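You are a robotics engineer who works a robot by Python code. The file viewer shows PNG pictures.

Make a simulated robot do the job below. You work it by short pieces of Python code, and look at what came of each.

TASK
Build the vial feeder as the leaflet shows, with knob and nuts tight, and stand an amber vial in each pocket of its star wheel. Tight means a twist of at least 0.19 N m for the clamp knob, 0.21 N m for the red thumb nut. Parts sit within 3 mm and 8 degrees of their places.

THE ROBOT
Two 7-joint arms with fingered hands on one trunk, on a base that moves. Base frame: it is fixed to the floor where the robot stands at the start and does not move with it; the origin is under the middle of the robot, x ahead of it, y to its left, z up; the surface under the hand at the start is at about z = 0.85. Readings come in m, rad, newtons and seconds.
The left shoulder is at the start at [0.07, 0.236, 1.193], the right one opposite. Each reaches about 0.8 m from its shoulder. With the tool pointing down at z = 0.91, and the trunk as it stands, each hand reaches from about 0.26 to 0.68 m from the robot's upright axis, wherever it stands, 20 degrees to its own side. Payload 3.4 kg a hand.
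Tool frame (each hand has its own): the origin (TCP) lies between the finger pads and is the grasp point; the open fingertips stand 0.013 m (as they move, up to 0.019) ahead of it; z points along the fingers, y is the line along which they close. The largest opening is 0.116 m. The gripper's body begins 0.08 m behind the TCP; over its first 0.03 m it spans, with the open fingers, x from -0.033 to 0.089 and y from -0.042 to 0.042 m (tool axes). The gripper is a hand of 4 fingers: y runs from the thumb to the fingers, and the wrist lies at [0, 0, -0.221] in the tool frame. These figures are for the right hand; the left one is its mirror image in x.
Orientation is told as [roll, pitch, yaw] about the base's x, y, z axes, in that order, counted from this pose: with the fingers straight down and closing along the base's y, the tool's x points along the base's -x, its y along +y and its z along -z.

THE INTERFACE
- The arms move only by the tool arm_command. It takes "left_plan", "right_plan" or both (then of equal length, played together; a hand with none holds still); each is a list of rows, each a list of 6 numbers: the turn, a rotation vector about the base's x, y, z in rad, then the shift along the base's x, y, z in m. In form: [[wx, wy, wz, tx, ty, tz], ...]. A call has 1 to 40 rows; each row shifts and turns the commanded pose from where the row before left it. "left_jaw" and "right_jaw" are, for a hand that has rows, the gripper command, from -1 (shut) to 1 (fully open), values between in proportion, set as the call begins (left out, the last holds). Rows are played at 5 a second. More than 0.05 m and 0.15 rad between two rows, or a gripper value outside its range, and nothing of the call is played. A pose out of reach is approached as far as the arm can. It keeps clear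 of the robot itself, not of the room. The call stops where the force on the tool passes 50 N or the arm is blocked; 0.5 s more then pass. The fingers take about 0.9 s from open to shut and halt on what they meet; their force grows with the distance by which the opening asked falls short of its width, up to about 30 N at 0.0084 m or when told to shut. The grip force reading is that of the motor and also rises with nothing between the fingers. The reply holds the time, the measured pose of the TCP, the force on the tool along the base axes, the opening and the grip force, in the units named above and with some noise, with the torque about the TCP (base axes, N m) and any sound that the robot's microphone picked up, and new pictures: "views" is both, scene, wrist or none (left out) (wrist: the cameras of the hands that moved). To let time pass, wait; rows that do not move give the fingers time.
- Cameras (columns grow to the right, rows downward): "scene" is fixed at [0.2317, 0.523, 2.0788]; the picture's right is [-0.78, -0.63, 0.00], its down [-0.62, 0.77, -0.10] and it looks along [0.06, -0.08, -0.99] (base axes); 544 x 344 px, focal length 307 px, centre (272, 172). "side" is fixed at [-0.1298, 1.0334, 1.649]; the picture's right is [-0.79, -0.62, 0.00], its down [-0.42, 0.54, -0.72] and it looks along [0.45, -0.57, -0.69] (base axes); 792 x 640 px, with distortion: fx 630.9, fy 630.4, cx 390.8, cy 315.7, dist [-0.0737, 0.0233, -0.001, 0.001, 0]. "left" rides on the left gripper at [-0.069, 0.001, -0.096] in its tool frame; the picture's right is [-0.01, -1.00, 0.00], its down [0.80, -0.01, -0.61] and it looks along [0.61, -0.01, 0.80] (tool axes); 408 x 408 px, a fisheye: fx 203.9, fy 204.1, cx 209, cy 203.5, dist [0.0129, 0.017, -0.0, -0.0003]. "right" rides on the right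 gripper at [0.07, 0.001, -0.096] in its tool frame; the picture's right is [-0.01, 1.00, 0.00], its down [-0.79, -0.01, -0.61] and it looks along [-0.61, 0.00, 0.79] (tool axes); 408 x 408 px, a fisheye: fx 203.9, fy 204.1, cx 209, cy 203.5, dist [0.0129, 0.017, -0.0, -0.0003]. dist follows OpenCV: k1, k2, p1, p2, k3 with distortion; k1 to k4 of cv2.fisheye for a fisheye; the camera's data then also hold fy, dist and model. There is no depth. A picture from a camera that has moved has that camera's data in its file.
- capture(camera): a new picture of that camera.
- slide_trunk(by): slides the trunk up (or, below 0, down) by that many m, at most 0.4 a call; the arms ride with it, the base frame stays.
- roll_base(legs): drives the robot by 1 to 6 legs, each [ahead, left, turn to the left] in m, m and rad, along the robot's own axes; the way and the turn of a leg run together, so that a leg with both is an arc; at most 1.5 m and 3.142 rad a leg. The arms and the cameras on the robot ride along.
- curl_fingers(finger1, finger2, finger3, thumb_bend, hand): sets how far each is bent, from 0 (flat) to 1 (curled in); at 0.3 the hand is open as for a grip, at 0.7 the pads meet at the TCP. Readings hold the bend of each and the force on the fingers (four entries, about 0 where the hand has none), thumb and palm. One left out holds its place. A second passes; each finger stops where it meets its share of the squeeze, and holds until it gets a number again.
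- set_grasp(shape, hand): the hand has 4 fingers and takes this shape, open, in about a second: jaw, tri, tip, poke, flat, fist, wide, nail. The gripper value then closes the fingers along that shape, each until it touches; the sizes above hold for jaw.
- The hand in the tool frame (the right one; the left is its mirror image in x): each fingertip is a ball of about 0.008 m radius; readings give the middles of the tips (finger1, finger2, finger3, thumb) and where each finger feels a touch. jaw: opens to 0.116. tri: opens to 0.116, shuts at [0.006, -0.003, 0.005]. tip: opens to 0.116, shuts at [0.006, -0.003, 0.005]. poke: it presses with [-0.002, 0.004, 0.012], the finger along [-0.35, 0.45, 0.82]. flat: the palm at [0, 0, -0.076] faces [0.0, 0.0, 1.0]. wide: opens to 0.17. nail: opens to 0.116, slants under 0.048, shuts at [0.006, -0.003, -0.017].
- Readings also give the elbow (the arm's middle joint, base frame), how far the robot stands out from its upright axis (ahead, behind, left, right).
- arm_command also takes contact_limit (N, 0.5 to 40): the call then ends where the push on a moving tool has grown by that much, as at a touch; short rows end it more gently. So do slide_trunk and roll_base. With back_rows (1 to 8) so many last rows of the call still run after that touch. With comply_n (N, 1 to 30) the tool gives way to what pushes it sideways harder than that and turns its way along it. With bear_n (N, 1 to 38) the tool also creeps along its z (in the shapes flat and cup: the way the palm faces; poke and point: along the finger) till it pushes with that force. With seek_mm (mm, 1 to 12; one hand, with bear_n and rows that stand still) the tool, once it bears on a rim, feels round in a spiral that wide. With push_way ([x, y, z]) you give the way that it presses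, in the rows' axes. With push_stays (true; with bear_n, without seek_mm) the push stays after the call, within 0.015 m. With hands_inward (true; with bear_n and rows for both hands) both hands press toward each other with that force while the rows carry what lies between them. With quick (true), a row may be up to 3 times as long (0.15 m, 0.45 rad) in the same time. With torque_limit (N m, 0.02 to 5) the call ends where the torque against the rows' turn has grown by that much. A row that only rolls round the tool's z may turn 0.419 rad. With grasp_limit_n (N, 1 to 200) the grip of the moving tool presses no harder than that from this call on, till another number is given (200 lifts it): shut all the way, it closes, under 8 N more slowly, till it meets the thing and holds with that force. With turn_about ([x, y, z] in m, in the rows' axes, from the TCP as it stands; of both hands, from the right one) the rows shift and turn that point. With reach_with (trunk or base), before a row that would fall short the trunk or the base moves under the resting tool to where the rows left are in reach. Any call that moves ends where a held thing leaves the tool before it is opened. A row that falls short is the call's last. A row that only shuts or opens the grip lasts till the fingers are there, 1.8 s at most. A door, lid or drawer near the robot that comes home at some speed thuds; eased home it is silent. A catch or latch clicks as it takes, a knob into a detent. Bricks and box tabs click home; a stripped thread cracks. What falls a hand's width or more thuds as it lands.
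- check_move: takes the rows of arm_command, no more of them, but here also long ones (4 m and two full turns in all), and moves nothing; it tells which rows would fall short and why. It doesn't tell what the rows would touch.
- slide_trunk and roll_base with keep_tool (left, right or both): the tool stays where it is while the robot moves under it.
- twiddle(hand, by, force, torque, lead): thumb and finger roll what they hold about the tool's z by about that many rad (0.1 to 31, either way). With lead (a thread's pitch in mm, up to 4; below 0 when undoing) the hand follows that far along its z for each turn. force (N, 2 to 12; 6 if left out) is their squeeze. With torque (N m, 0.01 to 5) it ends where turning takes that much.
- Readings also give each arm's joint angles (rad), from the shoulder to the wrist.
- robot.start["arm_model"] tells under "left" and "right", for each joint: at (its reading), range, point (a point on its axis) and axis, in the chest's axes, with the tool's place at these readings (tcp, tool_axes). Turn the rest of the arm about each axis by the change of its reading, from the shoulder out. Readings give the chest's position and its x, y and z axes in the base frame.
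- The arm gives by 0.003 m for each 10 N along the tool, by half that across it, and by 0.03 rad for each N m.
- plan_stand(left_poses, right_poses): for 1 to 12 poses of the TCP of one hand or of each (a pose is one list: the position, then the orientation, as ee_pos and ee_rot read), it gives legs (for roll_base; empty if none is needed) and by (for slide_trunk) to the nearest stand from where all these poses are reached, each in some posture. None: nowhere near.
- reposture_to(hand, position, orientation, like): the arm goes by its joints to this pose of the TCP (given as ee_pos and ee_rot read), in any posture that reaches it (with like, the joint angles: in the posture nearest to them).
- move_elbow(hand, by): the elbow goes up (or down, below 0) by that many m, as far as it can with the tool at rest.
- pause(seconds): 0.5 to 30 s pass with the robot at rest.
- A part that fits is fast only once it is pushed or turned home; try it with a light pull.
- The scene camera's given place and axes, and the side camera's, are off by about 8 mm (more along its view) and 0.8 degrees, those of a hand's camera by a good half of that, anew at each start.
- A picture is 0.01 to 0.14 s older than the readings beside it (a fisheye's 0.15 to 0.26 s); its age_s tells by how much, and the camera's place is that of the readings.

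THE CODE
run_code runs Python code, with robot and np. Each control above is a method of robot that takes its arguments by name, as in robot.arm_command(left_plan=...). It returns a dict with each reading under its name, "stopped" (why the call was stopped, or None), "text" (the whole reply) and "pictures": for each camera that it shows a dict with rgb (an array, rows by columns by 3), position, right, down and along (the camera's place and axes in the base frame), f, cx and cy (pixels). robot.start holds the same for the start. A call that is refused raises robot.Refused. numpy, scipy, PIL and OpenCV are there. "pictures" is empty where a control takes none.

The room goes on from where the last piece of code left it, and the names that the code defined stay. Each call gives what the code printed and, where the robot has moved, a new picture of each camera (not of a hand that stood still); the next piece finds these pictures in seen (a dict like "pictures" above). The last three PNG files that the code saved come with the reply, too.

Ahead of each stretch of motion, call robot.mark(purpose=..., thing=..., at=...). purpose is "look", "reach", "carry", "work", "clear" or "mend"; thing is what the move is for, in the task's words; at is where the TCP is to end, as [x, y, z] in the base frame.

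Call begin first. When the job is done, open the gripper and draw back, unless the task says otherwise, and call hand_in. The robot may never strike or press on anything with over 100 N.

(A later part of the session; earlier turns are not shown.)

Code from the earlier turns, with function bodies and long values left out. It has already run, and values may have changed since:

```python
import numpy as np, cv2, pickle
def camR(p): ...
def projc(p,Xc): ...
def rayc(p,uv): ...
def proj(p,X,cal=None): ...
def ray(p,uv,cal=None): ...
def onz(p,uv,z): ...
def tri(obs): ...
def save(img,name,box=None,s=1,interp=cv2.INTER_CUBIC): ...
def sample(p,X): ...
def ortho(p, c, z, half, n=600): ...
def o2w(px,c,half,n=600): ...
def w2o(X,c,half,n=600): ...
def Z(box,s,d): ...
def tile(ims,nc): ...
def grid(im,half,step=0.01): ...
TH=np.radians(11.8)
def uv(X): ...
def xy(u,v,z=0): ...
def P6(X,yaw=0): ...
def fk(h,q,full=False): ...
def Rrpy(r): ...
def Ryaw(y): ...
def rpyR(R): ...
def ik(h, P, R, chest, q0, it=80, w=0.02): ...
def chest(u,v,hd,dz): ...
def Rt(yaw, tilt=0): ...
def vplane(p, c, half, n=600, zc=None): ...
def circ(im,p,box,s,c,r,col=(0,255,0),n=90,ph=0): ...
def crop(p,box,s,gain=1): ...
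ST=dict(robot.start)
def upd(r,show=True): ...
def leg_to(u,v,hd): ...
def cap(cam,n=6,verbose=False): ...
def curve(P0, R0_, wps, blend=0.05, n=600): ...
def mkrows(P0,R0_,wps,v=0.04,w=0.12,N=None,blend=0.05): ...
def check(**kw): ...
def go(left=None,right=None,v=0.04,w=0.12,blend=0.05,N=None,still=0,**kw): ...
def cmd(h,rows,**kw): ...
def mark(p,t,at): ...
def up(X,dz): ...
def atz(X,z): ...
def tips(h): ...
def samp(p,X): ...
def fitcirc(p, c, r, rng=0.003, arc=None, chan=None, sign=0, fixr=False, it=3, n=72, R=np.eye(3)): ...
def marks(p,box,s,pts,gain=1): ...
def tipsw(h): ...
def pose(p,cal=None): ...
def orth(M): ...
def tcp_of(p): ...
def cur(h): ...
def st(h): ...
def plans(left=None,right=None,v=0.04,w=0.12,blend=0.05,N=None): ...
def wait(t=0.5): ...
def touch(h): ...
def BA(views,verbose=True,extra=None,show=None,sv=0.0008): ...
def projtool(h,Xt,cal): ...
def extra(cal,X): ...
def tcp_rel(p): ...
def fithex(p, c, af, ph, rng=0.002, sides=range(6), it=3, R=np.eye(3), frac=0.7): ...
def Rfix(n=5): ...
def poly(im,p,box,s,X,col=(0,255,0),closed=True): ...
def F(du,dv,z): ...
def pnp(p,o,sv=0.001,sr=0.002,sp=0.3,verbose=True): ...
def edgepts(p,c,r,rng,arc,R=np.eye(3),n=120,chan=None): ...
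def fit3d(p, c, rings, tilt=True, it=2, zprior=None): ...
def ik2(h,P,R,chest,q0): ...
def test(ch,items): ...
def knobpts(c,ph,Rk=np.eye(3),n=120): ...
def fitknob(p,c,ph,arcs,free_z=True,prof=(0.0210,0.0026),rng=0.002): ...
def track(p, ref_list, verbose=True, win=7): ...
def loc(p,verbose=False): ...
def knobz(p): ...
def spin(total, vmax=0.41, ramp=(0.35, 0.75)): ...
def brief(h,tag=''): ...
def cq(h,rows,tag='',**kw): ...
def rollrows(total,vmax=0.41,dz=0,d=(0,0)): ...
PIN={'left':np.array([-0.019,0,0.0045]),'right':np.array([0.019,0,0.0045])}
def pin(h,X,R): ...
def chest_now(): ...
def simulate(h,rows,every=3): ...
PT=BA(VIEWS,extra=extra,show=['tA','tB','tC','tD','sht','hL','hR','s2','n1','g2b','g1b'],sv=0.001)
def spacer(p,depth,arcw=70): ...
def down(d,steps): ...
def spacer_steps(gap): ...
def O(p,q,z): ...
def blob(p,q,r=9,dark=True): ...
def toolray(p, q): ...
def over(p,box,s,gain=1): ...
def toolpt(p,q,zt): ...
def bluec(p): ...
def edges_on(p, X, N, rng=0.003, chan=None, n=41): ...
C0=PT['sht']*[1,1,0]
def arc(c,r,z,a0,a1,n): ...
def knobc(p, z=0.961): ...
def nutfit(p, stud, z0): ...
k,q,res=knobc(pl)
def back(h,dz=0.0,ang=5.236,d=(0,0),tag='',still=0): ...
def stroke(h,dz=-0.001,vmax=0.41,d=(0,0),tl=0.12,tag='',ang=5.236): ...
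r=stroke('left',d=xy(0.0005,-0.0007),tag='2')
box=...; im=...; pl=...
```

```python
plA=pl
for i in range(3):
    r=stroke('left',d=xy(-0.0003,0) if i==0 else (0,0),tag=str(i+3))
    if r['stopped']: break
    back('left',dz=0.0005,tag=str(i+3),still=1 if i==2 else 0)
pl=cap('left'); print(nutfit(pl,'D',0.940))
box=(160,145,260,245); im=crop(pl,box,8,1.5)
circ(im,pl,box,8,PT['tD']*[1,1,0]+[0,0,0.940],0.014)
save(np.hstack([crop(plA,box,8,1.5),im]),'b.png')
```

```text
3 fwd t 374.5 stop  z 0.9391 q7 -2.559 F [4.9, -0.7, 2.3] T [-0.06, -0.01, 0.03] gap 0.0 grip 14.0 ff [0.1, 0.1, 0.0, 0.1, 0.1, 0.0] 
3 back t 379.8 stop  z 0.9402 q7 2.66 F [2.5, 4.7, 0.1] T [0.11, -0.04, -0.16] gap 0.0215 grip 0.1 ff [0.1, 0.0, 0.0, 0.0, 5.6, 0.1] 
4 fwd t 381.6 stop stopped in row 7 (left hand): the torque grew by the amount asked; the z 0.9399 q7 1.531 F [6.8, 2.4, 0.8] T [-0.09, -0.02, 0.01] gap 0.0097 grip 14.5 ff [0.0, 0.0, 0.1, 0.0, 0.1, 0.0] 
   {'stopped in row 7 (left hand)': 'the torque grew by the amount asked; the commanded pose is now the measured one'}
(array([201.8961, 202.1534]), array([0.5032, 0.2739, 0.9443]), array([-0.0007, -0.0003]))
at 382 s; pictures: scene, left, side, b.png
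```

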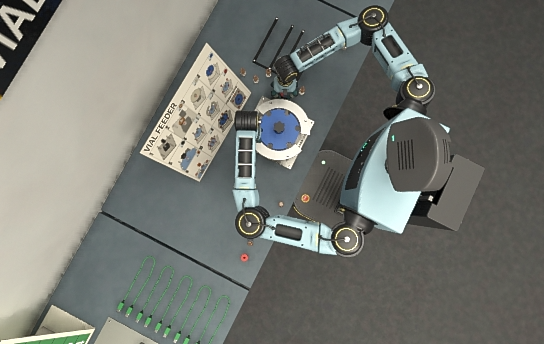

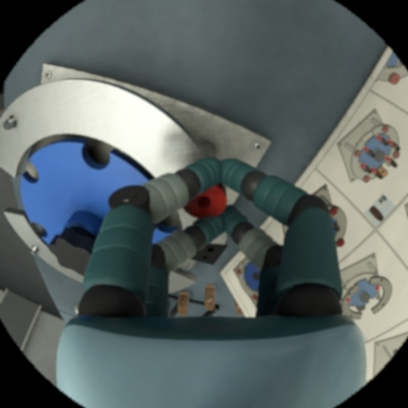

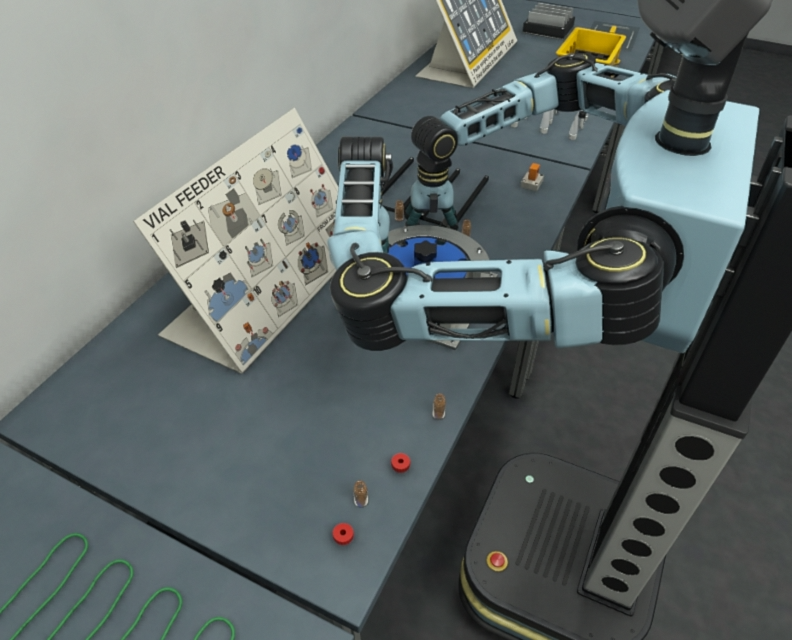

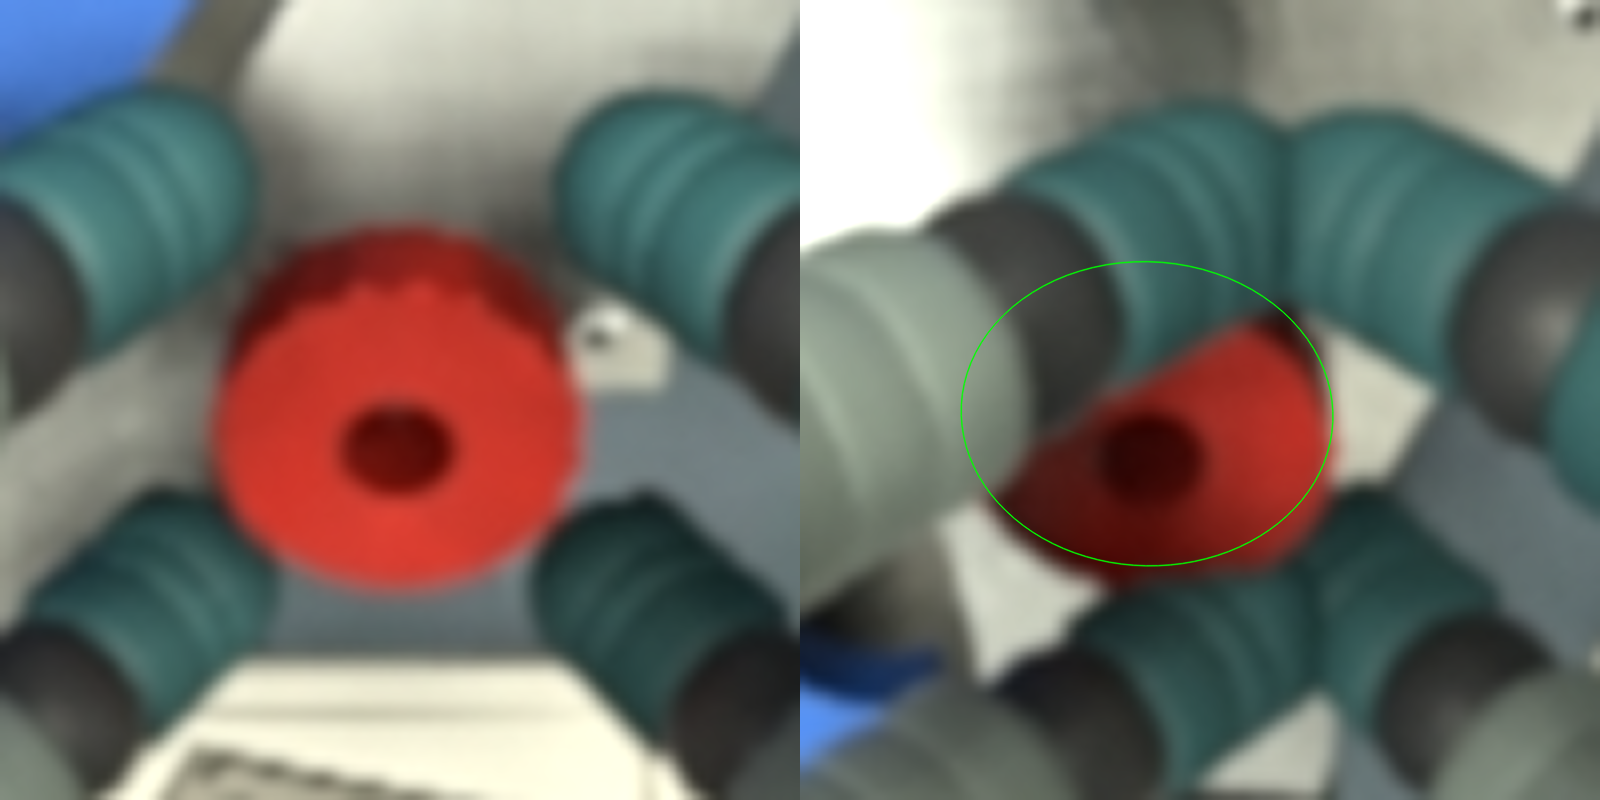

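```python
st('left'); print(tips('left'))
M={k:PT[k] for k in ['tA','tB','tC','tD','pNL','pNR','pFL','pFR','hL','hR','lfL']}
save(marks(pl,(0,0,408,408),2.5,M,1.2),'a.png')
save(np.hstack([marks(pl,(25,50,65,90),12,M),marks(pl,(240,125,280,165),12,M),marks(pl,(0,100,40,140),12,M),marks(pl,(15,228,55,268),12,M)]),'b.png')
```

```text
left uvz [0.5079 0.2755 0.9411] rpy [ -0.4   0.2 113.4] (ee-cam [ 0.0006  0.0002 -0.0012] ) F [6.8, 2.4, 0.8] T [-0.09, -0.02, 0.01] gap 0.0097 grip 14.5 ff [0.0, 0.0, 0.1, 0.0, 0.1, 0.0] 
   q [1.347, 0.396, -1.389, 1.548, -1.792, 1.655, 1.531] elb [0.35 0.54 1.15]
[[-0.0189  0.0002  0.0007]
 [ 0.0193 -0.0041 -0.0009]
 [ 0.0189 -0.0116  0.0062]
 [-0.0178 -0.0108  0.002 ]]
at 382 s; pictures: a.png, b.png
```

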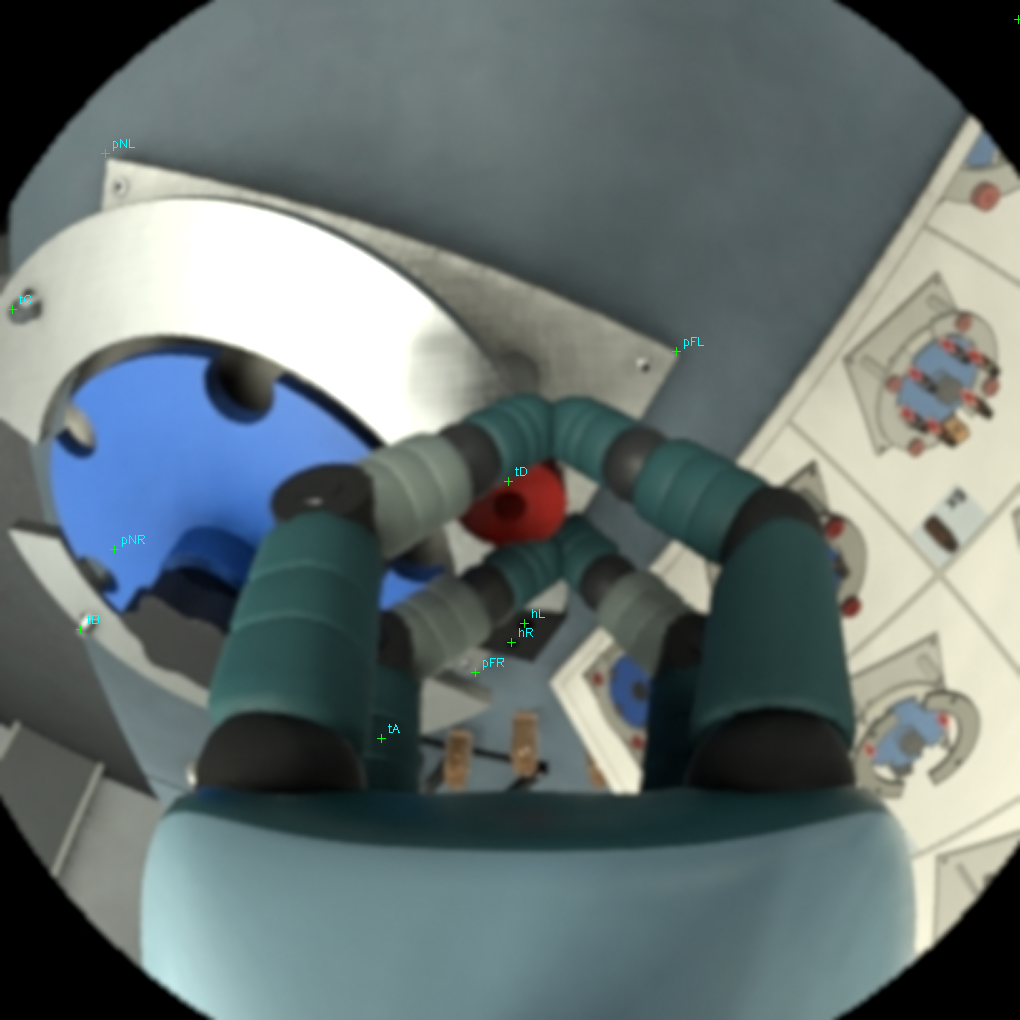

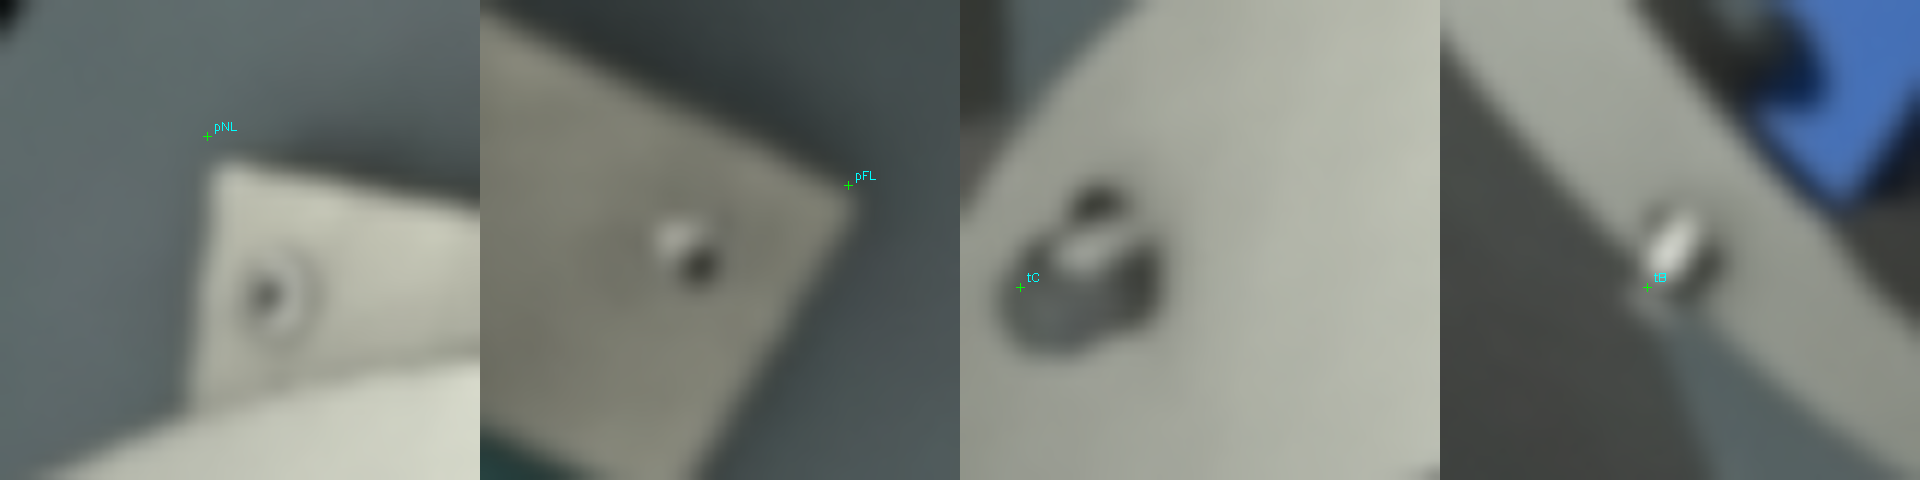

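```python
obs=dict(pNL=(25+212/12-0.5,50+157/12-0.5),pFL=(240+(863-480)/12-0.5,125+203/12-0.5),tC=((1047-960)/12-0.5,100+308/12-0.5),tB=(15+(1647-1440)/12-0.5,228+302/12-0.5))
pnp(pl,obs,sv=0.0012,sr=0.003,sp=0.5)
Pr,Rr=tcp_rel(pl); print(uv(Pr),np.degrees(rpyR(Rr)-[0,0,TH]))
def axis_hit(p,q,c):
    o,dv=ray(p,np.array(q,float)); dv=np.ravel(dv); s=((c-o)[:2]@dv[:2])/(dv[:2]@dv[:2]); X=o+s*dv
    return uv(X).round(4),(uv(X)-uv(c))[:2].round(4)
print(axis_hit(pl,(203.1,202.0),PT['tD']))
for z in (0.926,0.928):
  for r_ in (0.119,0.084):
    X,N=arc(C0,r_,z,75,135,9); q,s,G=edges_on(pl,X,N); print(z,r_,(s*1000).round(1))
```

```text
dcal [-0.0004 -0.0006 -0.0004  0.0017  0.      0.0003] res {'pNL': (-0.6, 0.3), 'pFL': (0.4, -0.1), 'tC': (1.1, 0.1), 'tB': (-1.0, -0.0)}
[0.5073 0.2761 0.9411] [ -0.3717   0.0851 113.3934]
(array([0.5035, 0.2739, 0.9428]), array([-0.0005, -0.0002]))
0.926 0.119 [-0.5 -0.3 -0.1 -0.1 -0.1 -0.2  0.6  0.9  1. ]
0.926 0.084 [-1.3 -0.8 -0.6 -0.5 -0.2  0.1  0.4  0.6  0.8]
0.928 0.119 [ 0.1  0.2  0.3  0.2 -0.  -0.2  0.2  0.1  0.4]
0.928 0.084 [-0.   0.3  0.4  0.4  0.5  0.7  0.7  0.4  0.5]
at 382 s; pictures: none, as the robot has not moved
```

```python
mark('mend','red thumb nut',xy(0.5039,0.2741,0.9435))
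d=xy(-0.0034,-0.0019)
rows=[[0,0,0,0,0,0.0028],[0,0,0,d[0],d[1],0]]+rollrows(1.13)+[[0]*6]*2
r=cq('left',rows,jaw=-0.65); st('left')
pl=cap('left'); b=blob(pl,(210,200),9)[0]; print(b,toolpt(pl,b,0.001)); print(nutfit(pl,'D',0.943))
k,q,res=knobc(pl); print(k.round(4))
box=(160,145,260,245); save(np.hstack([crop(plA,box,8,1.5),crop(pl,box,8,1.5)]),'b.png')
```

```text
t 384.3 stop  z 0.9423 q7 2.672 F [0.8, 0.5, -0.4] T [0.0, 0.0, 0.0] gap 0.019 grip 0.1 ff [0.0, 0.0, 0.0, 0.0, 0.1, 0.0] 
left uvz [0.5009 0.2724 0.9428] rpy [  -0.2   -0.2 -181.5] (ee-cam [ 0.0019 -0.0003 -0.0005] ) F [0.8, 0.5, -0.4] T [0.0, 0.0, 0.0] gap 0.019 grip 0.1 ff [0.0, 0.0, 0.0, 0.0, 0.1, 0.0] 
   q [1.295, 0.38, -1.318, 1.553, -1.833, 1.712, 2.672] elb [0.34 0.53 1.13]
[211.4949 201.8172] [ 0.0023 -0.0006  0.001 ]
(array([211.4958, 201.8195]), array([0.5039, 0.2729, 0.941 ]), array([-0.    , -0.0012]))
[ 0.0224  0.001  -0.0041 -0.0002 -0.0004 -0.0003 -0.0007]
at 384 s; pictures: scene, left, side, b.png
```

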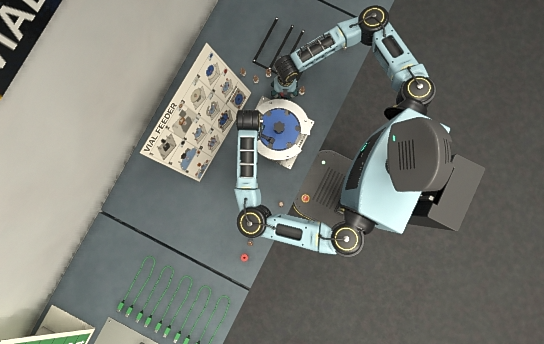

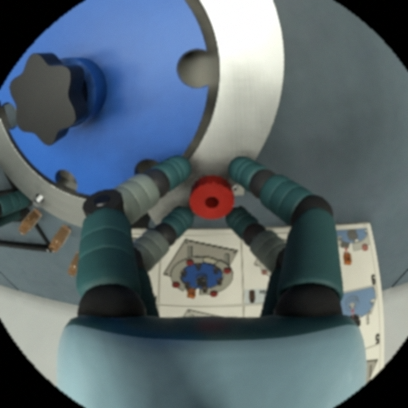

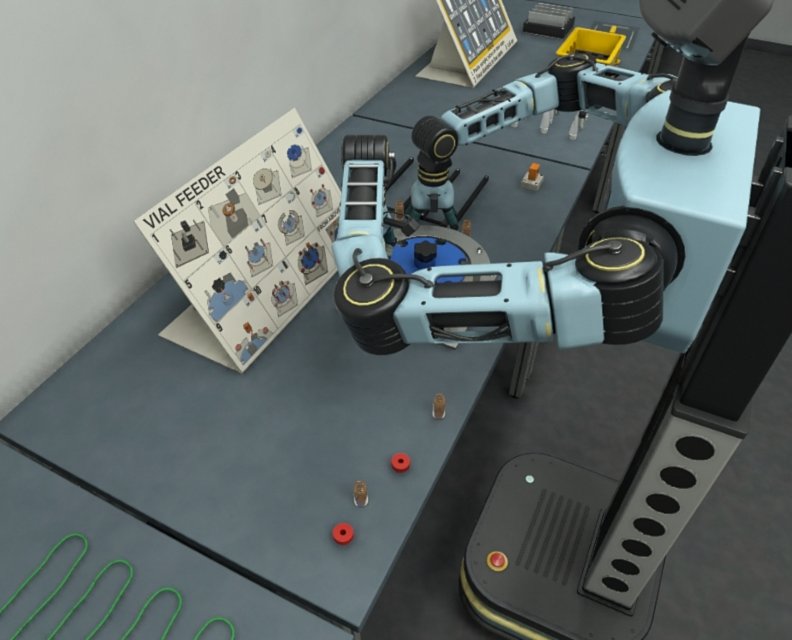

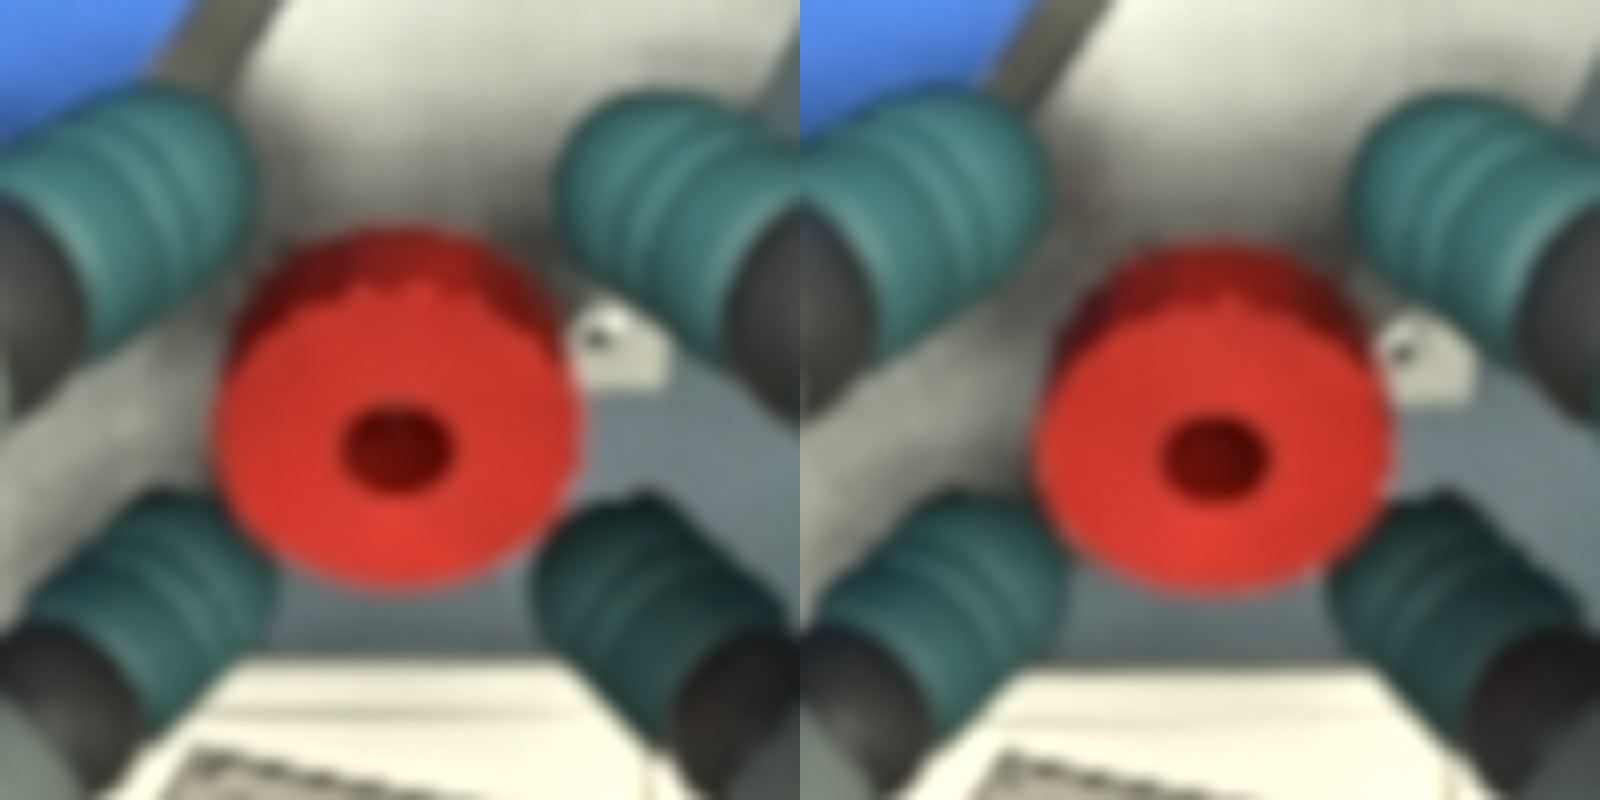

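```python
mark('work','red thumb nut',xy(0.5039,0.2741,0.943))
d=xy(0.0017,0.0005)
rr=rollrows(-5.236)
r=cq('left',[[0,0,0,d[0],d[1],0.0006]]+rr,'5 fwd',jaw=-1,torque_limit=0.12)
print(tips('left'))
if not r['stopped']:
    back('left',tag='5')
    if max(ST['left_finger forces'])<1 and np.abs(ST['left_ft_force']).max()<2:
        r=stroke('left',dz=0,vmax=0.3,tag='6'); print(tips('left'))
st('left')
pl=cap('left'); box=(160,145,260,245); save(crop(pl,box,8,1.5),'b.png')
```

```text
5 fwd t 388.1 stop  z 0.9425 q7 -2.548 F [3.5, 2.5, -0.3] T [0.02, -0.03, 0.03] gap 0.0 grip 13.7 ff [0.0, 0.0, 0.1, 0.0, 0.1, 0.0] 
[[-0.0186  0.0071  0.004 ]
 [ 0.0191  0.0048  0.0037]
 [ 0.0196 -0.0068  0.0035]
 [-0.0199  0.0005  0.0027]]
5 back t 392.4 stop  z 0.9427 q7 2.667 F [-0.1, -0.8, -0.3] T [0.0, -0.02, -0.05] gap 0.0203 grip 0.1 ff [0.0, 0.0, 0.0, 0.0, 0.0, 0.0] 
6 fwd t 397.8 stop  z 0.9414 q7 -2.546 F [2.5, 0.9, 0.5] T [0.01, 0.03, 0.08] gap 0.0001 grip 14.1 ff [0.0, 0.0, 0.1, 0.1, 0.0, 0.1] 
[[-0.0193  0.0064  0.0038]
 [ 0.0191  0.0048  0.0035]
 [ 0.0194 -0.0053  0.0031]
 [-0.0199  0.0001  0.002 ]]
left uvz [0.5047 0.2733 0.9421] rpy [  -0.2   -0.2 -121.5] (ee-cam [-0.0006 -0.0009 -0.0007] ) F [2.5, 0.9, 0.5] T [0.01, 0.03, 0.08] gap 0.0001 grip 14.1 ff [0.0, 0.0, 0.1, 0.1, 0.0, 0.1] 
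   q [1.463, 0.407, -1.529, 1.546, -1.667, 1.566, -2.546] elb [0.35 0.54 1.17]
at 398 s; pictures: scene, left, side, b.png
```

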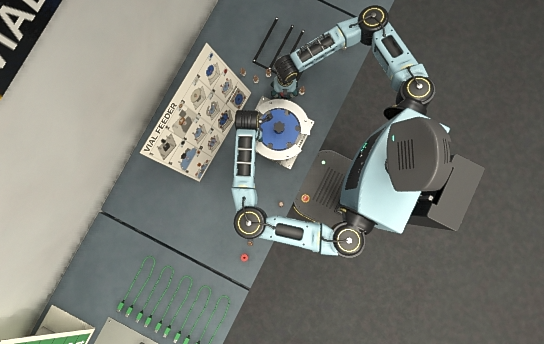

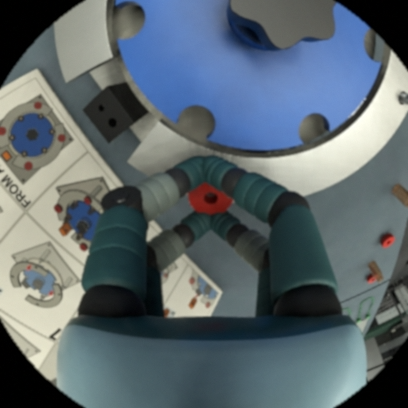

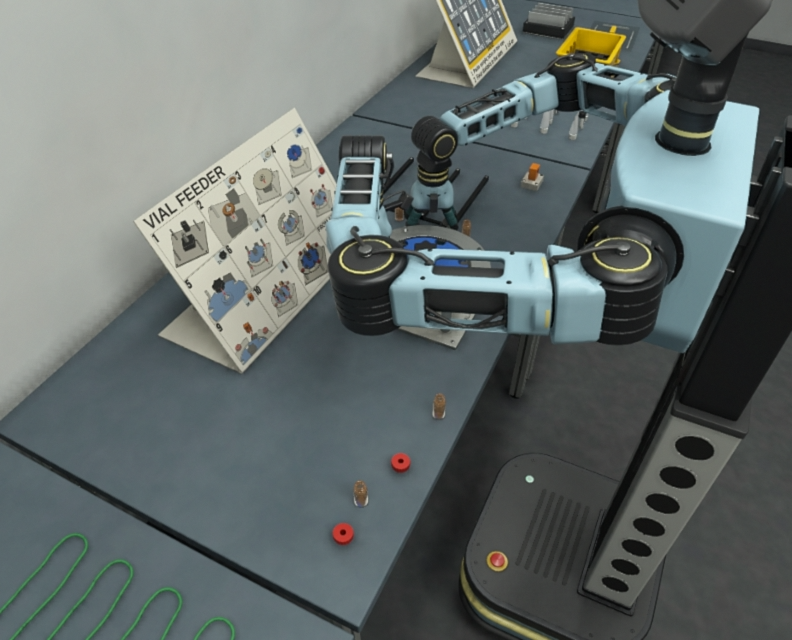

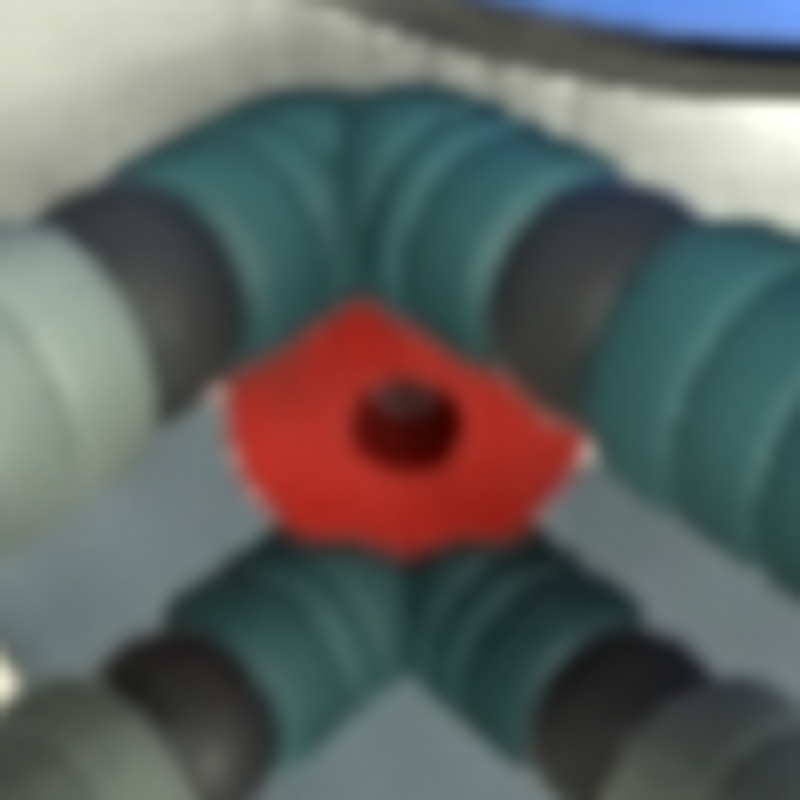

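```python
def tq(h,n=1):
    return ST[h+'_ft_torque'][2]
r=cq('left',[[0,0,-0.06,0,0,0]]*4+[[0]*6]*2,'t')
print(tips('left'),ST.get('left_mean force'))
```

```text
t t 399.1 stop  z 0.9433 q7 -2.786 F [1.8, 3.0, 1.0] T [-0.05, 0.02, 0.11] gap 0.0001 grip 13.9 ff [0.0, 0.0, 0.0, 0.0, 0.0, 0.0] 
[[-0.0192  0.0078  0.0054]
 [ 0.0191  0.0048  0.0035]
 [ 0.0194 -0.0053  0.0031]
 [-0.0193  0.0032 -0.0001]] [2.19, 3.13, 0.02]
at 399 s; pictures: scene, left, side
```

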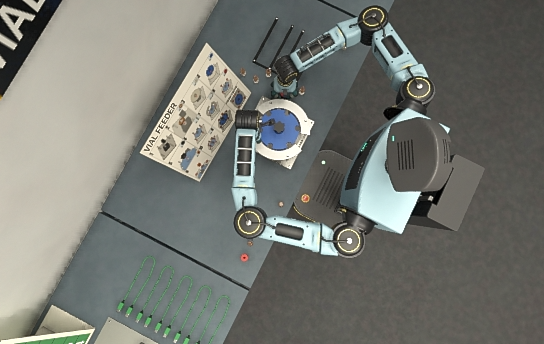

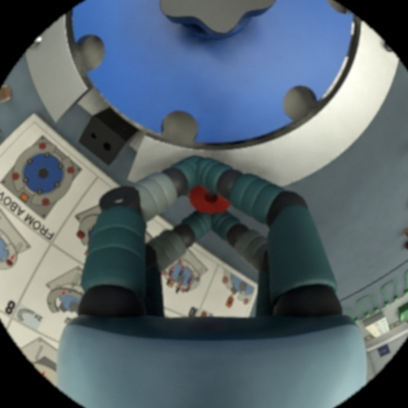

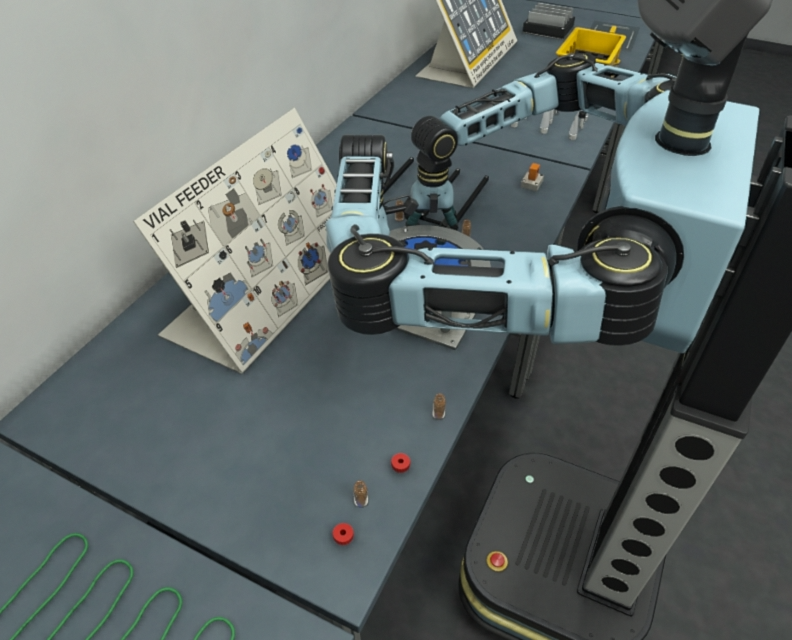

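```python
P,R=cur('left'); print(uv(P),uv(ST['left_ee_pos']))
SD=PT['tD']*[1,1,0]
def pinpose(h,c,yaw,z):
    R=Rt(yaw); X=c*[1,1,0]+[0,0,z]-R@(PIN[h]*[1,1,0]); return X,R
X,R=pinpose('left',SD+xy(0,-0.0006),-100,0.9432)
mark('work','red thumb nut',X)
rows=plans(left=[(X,R)],w=0.145)['left_plan']
r=cq('left',[[0]*6]+list(rows)+[[0]*6]*2,jaw=-0.32); st('left')
pl=cap('left'); b=blob(pl,proj(pl,SD+[0,0,0.9405])[0],9)[0]; print(b,toolpt(pl,b,0.0028),axis_hit(pl,b,SD))
box=(140,125,280,245); save(crop(pl,box,7,1.5),'b.png'); print(tips('left'))
```

```text
[0.5039 0.274  0.9433] [0.5049 0.2718 0.9433]
 t 401.8 stop  z 0.9427 q7 -2.203 F [-0.7, 0.4, -1.1] T [-0.04, 0.0, -0.02] gap 0.0397 grip 0.0 ff [0.0, 0.1, 0.0, 0.0, 0.0, 0.0] 
left uvz [0.506  0.2908 0.944 ] rpy [  -0.2   -0.3 -100. ] (ee-cam [ 0.0014 -0.0004 -0.0013] ) F [-0.7, 0.4, -1.1] T [-0.04, 0.0, -0.02] gap 0.0397 grip 0.0 ff [0.0, 0.1, 0.0, 0.0, 0.0, 0.0] 
   q [1.456, 0.459, -1.515, 1.571, -1.672, 1.571, -2.203] elb [0.35 0.55 1.17]
[209.5243 170.8044] [-0.0179  0.0006  0.0028] (array([0.5037, 0.2742, 0.9391]), array([-0.0002,  0.    ]))
[[-0.0198  0.0277  0.0059]
 [ 0.0188  0.0278  0.003 ]
 [ 0.019  -0.0278  0.0053]
 [-0.0182 -0.0278  0.0055]]
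at 402 s; pictures: scene, left, side, b.png
```

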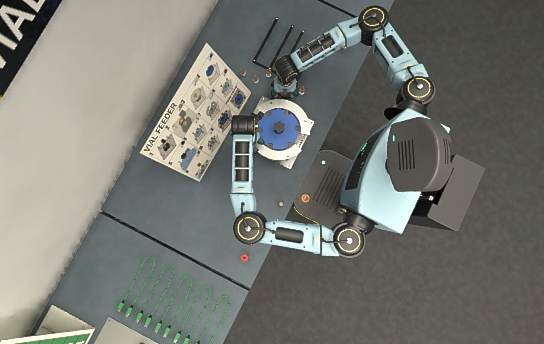

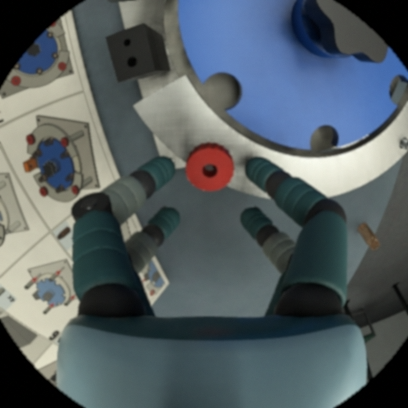

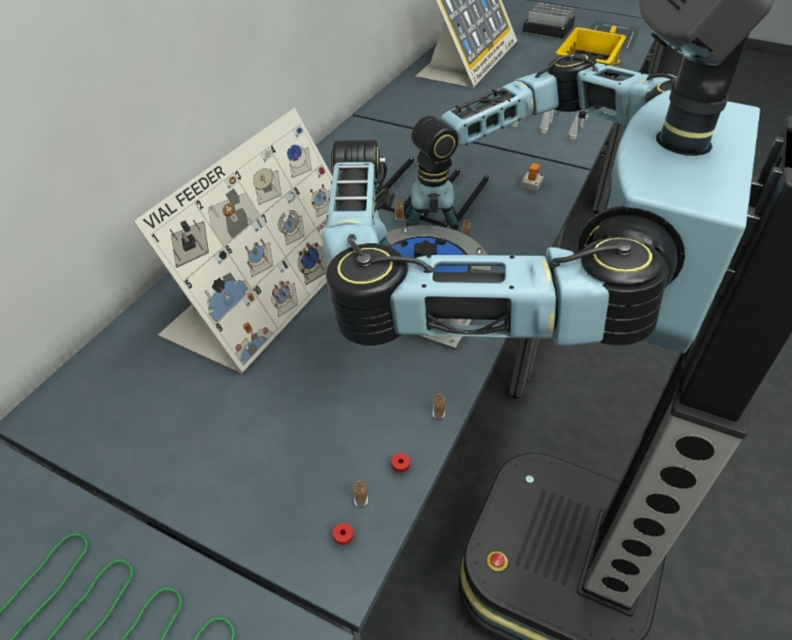

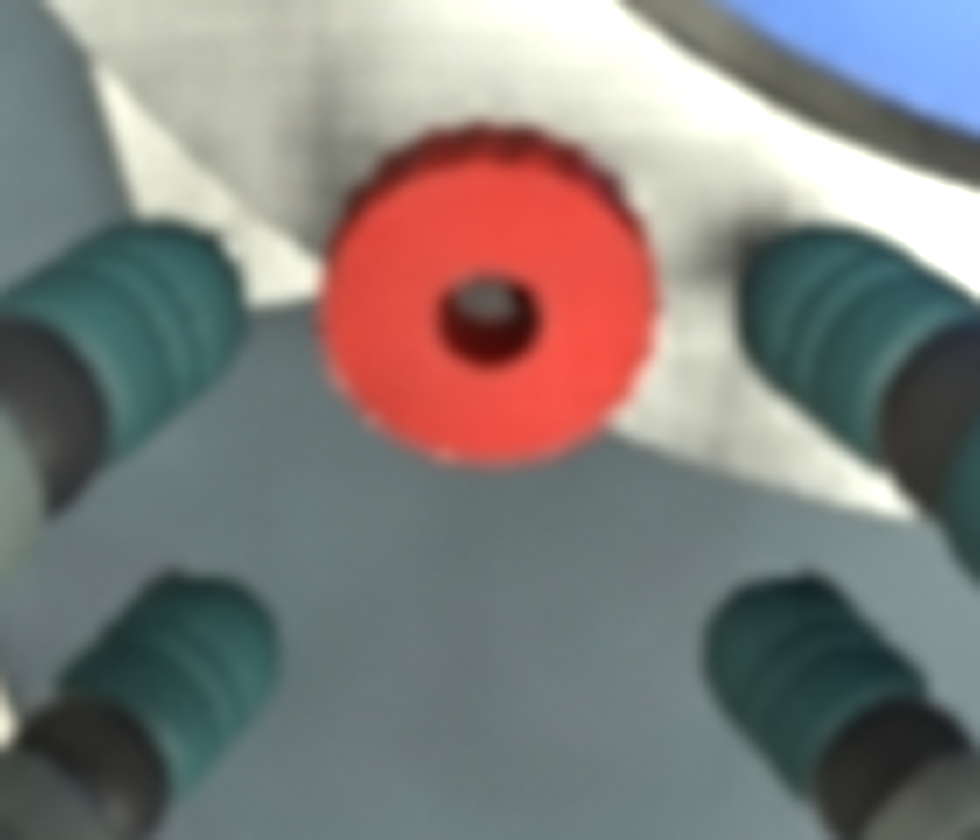

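```python
def axT(h,c):
    # torque about a vertical axis through c, from the wrench at the TCP
    P=np.array(ST[h+'_ee_pos']); F=np.array(ST.get(h+'_mean force',ST[h+'_ft_force'])); T=np.array(ST[h+'_ft_torque'])
    rr=P-c; return round(T[2]+rr[0]*F[1]-rr[1]*F[0],3)
r=cq('left',[[0,0,0,0,0,-0.0005]],jaw=-0.8,grasp_limit_n=22)
print(tips('left'),ST['left_touch'])
def twist(h,c,steps,tag=''):
    P,R=cur(h); off=R@(PIN[h]*[1,1,0]); off[2]=0
    r=cq(h,[[0,0,-s,0,0,0] for s in steps]+[[0]*6]*2,tag,turn_about=[float(x) for x in off],torque_limit=0.4)
    print('   axis torque',axT(h,np.array(ST[h+'_ee_pos'])+off),'mean F',ST.get(h+'_mean force'),'tips',tips(h)[[0,3]].round(4).tolist())
    return r
r=twist('left',SD,[0.03]*3)
pl=cap('left'); save(crop(pl,box,7,1.5),'b.png')
```

```text
t 402.8 stop  z 0.9423 q7 -2.201 F [-0.5, 0.1, 0.8] T [0.03, -0.08, 0.01] gap 0.0202 grip 22.1 ff [21.2, 0.0, 0.0, 0.0, 21.7, 0.1] 
[[-0.0191  0.0186  0.0041]
 [ 0.0197  0.0048 -0.0012]
 [ 0.0187 -0.0055 -0.001 ]
 [-0.0174 -0.0177  0.0038]] [[-0.0187, 0.0132, 0.0039], None, None, [-0.018, -0.0127, 0.0039]]
 t 403.9 stop  z 0.9435 q7 -2.29 F [-0.9, 0.8, 0.0] T [0.01, -0.01, 0.07] gap 0.0199 grip 21.9 ff [21.6, 0.1, 0.0, 0.0, 23.7, 0.1] 
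   axis torque 0.106 mean F [-1.94, 0.95, 0.05] tips [[-0.0191, 0.0186, 0.0041], [-0.0187, -0.0175, 0.0035]]
at 404 s; pictures: scene, left, side, b.png
```

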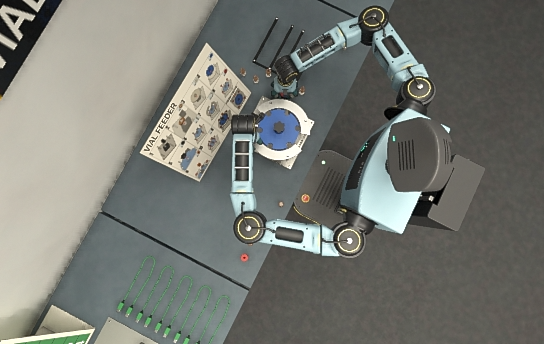

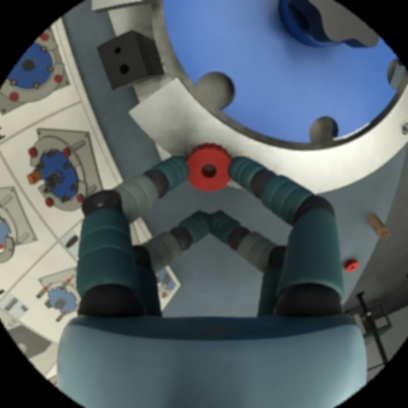

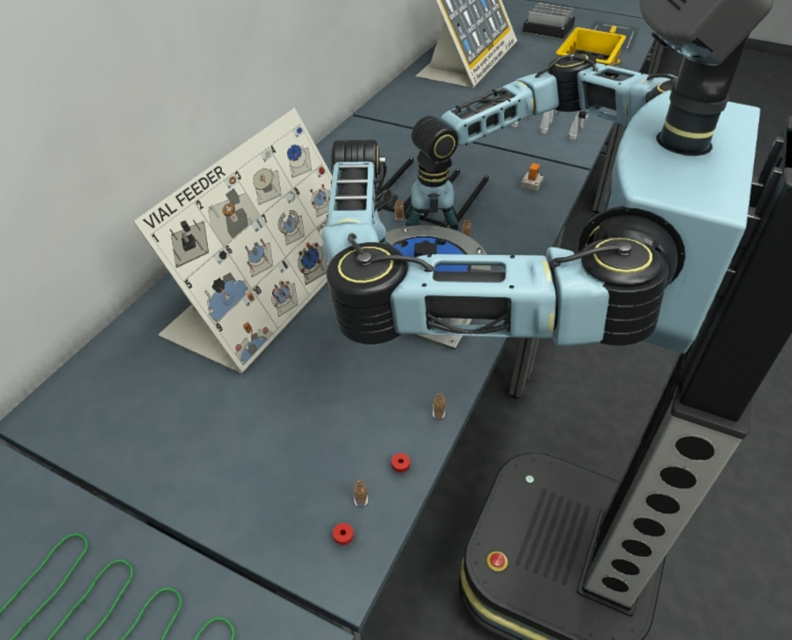

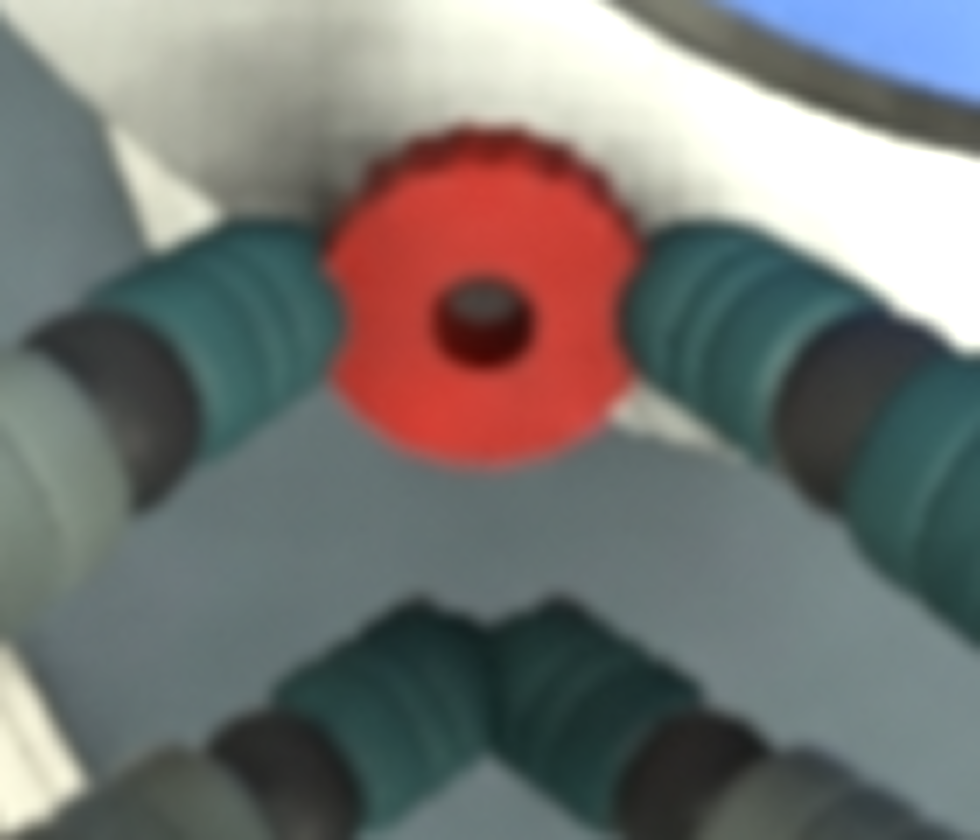

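```python
plB=pl
for i in range(4):
    r=twist('left',SD,[0.03]*3)
    P,R=cur('left'); off=R@(PIN['left']*[1,1,0]); t_=axT('left',np.array(ST['left_ee_pos'])+off)
    if t_>0.27 or r['stopped'] or ST['left_joint angles'][6]<-2.85: break
pl=cap('left'); save(np.hstack([crop(plB,box,6,1.5),crop(pl,box,6,1.5)]),'b.png')
```

```text
t 405.0 stop  z 0.943 q7 -2.389 F [-3.3, -0.1, -0.5] T [-0.02, 0.0, 0.11] gap 0.0199 grip 22.1 ff [21.1, 0.0, 0.0, 0.0, 24.7, 0.0] 
   axis torque 0.164 mean F [-2.81, 0.68, 0.17] tips [[-0.0191, 0.0186, 0.0041], [-0.0187, -0.0175, 0.0035]]
 t 406.6 stop  z 0.9426 q7 -2.477 F [-2.6, 1.3, -0.7] T [0.0, -0.04, 0.14] gap 0.0197 grip 21.5 ff [21.9, 0.0, 0.1, 0.0, 23.6, 0.1] 
   axis torque 0.177 mean F [-1.88, 0.78, -0.01] tips [[-0.0191, 0.0183, 0.005], [-0.0187, -0.0175, 0.0035]]
 t 408.3 stop  z 0.9419 q7 -2.576 F [-3.1, 0.6, 1.1] T [0.02, 0.02, 0.13] gap 0.0196 grip 21.6 ff [21.4, 0.1, 0.0, 0.0, 24.1, 0.0] 
   axis torque 0.18 mean F [-2.59, 0.37, -0.3] tips [[-0.0191, 0.0183, 0.005], [-0.0187, -0.0175, 0.0035]]
 t 409.9 stop  z 0.9424 q7 -2.663 F [-1.7, 0.9, 1.0] T [0.03, 0.03, 0.26] gap 0.0197 grip 21.5 ff [22.6, 0.0, 0.0, 0.1, 23.9, 0.1] 
   axis torque 0.28 mean F [-0.66, 1.35, -0.03] tips [[-0.0189, 0.0189, 0.0039], [-0.0187, -0.0175, 0.0035]]
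at 410 s; pictures: scene, left, side, b.png
```

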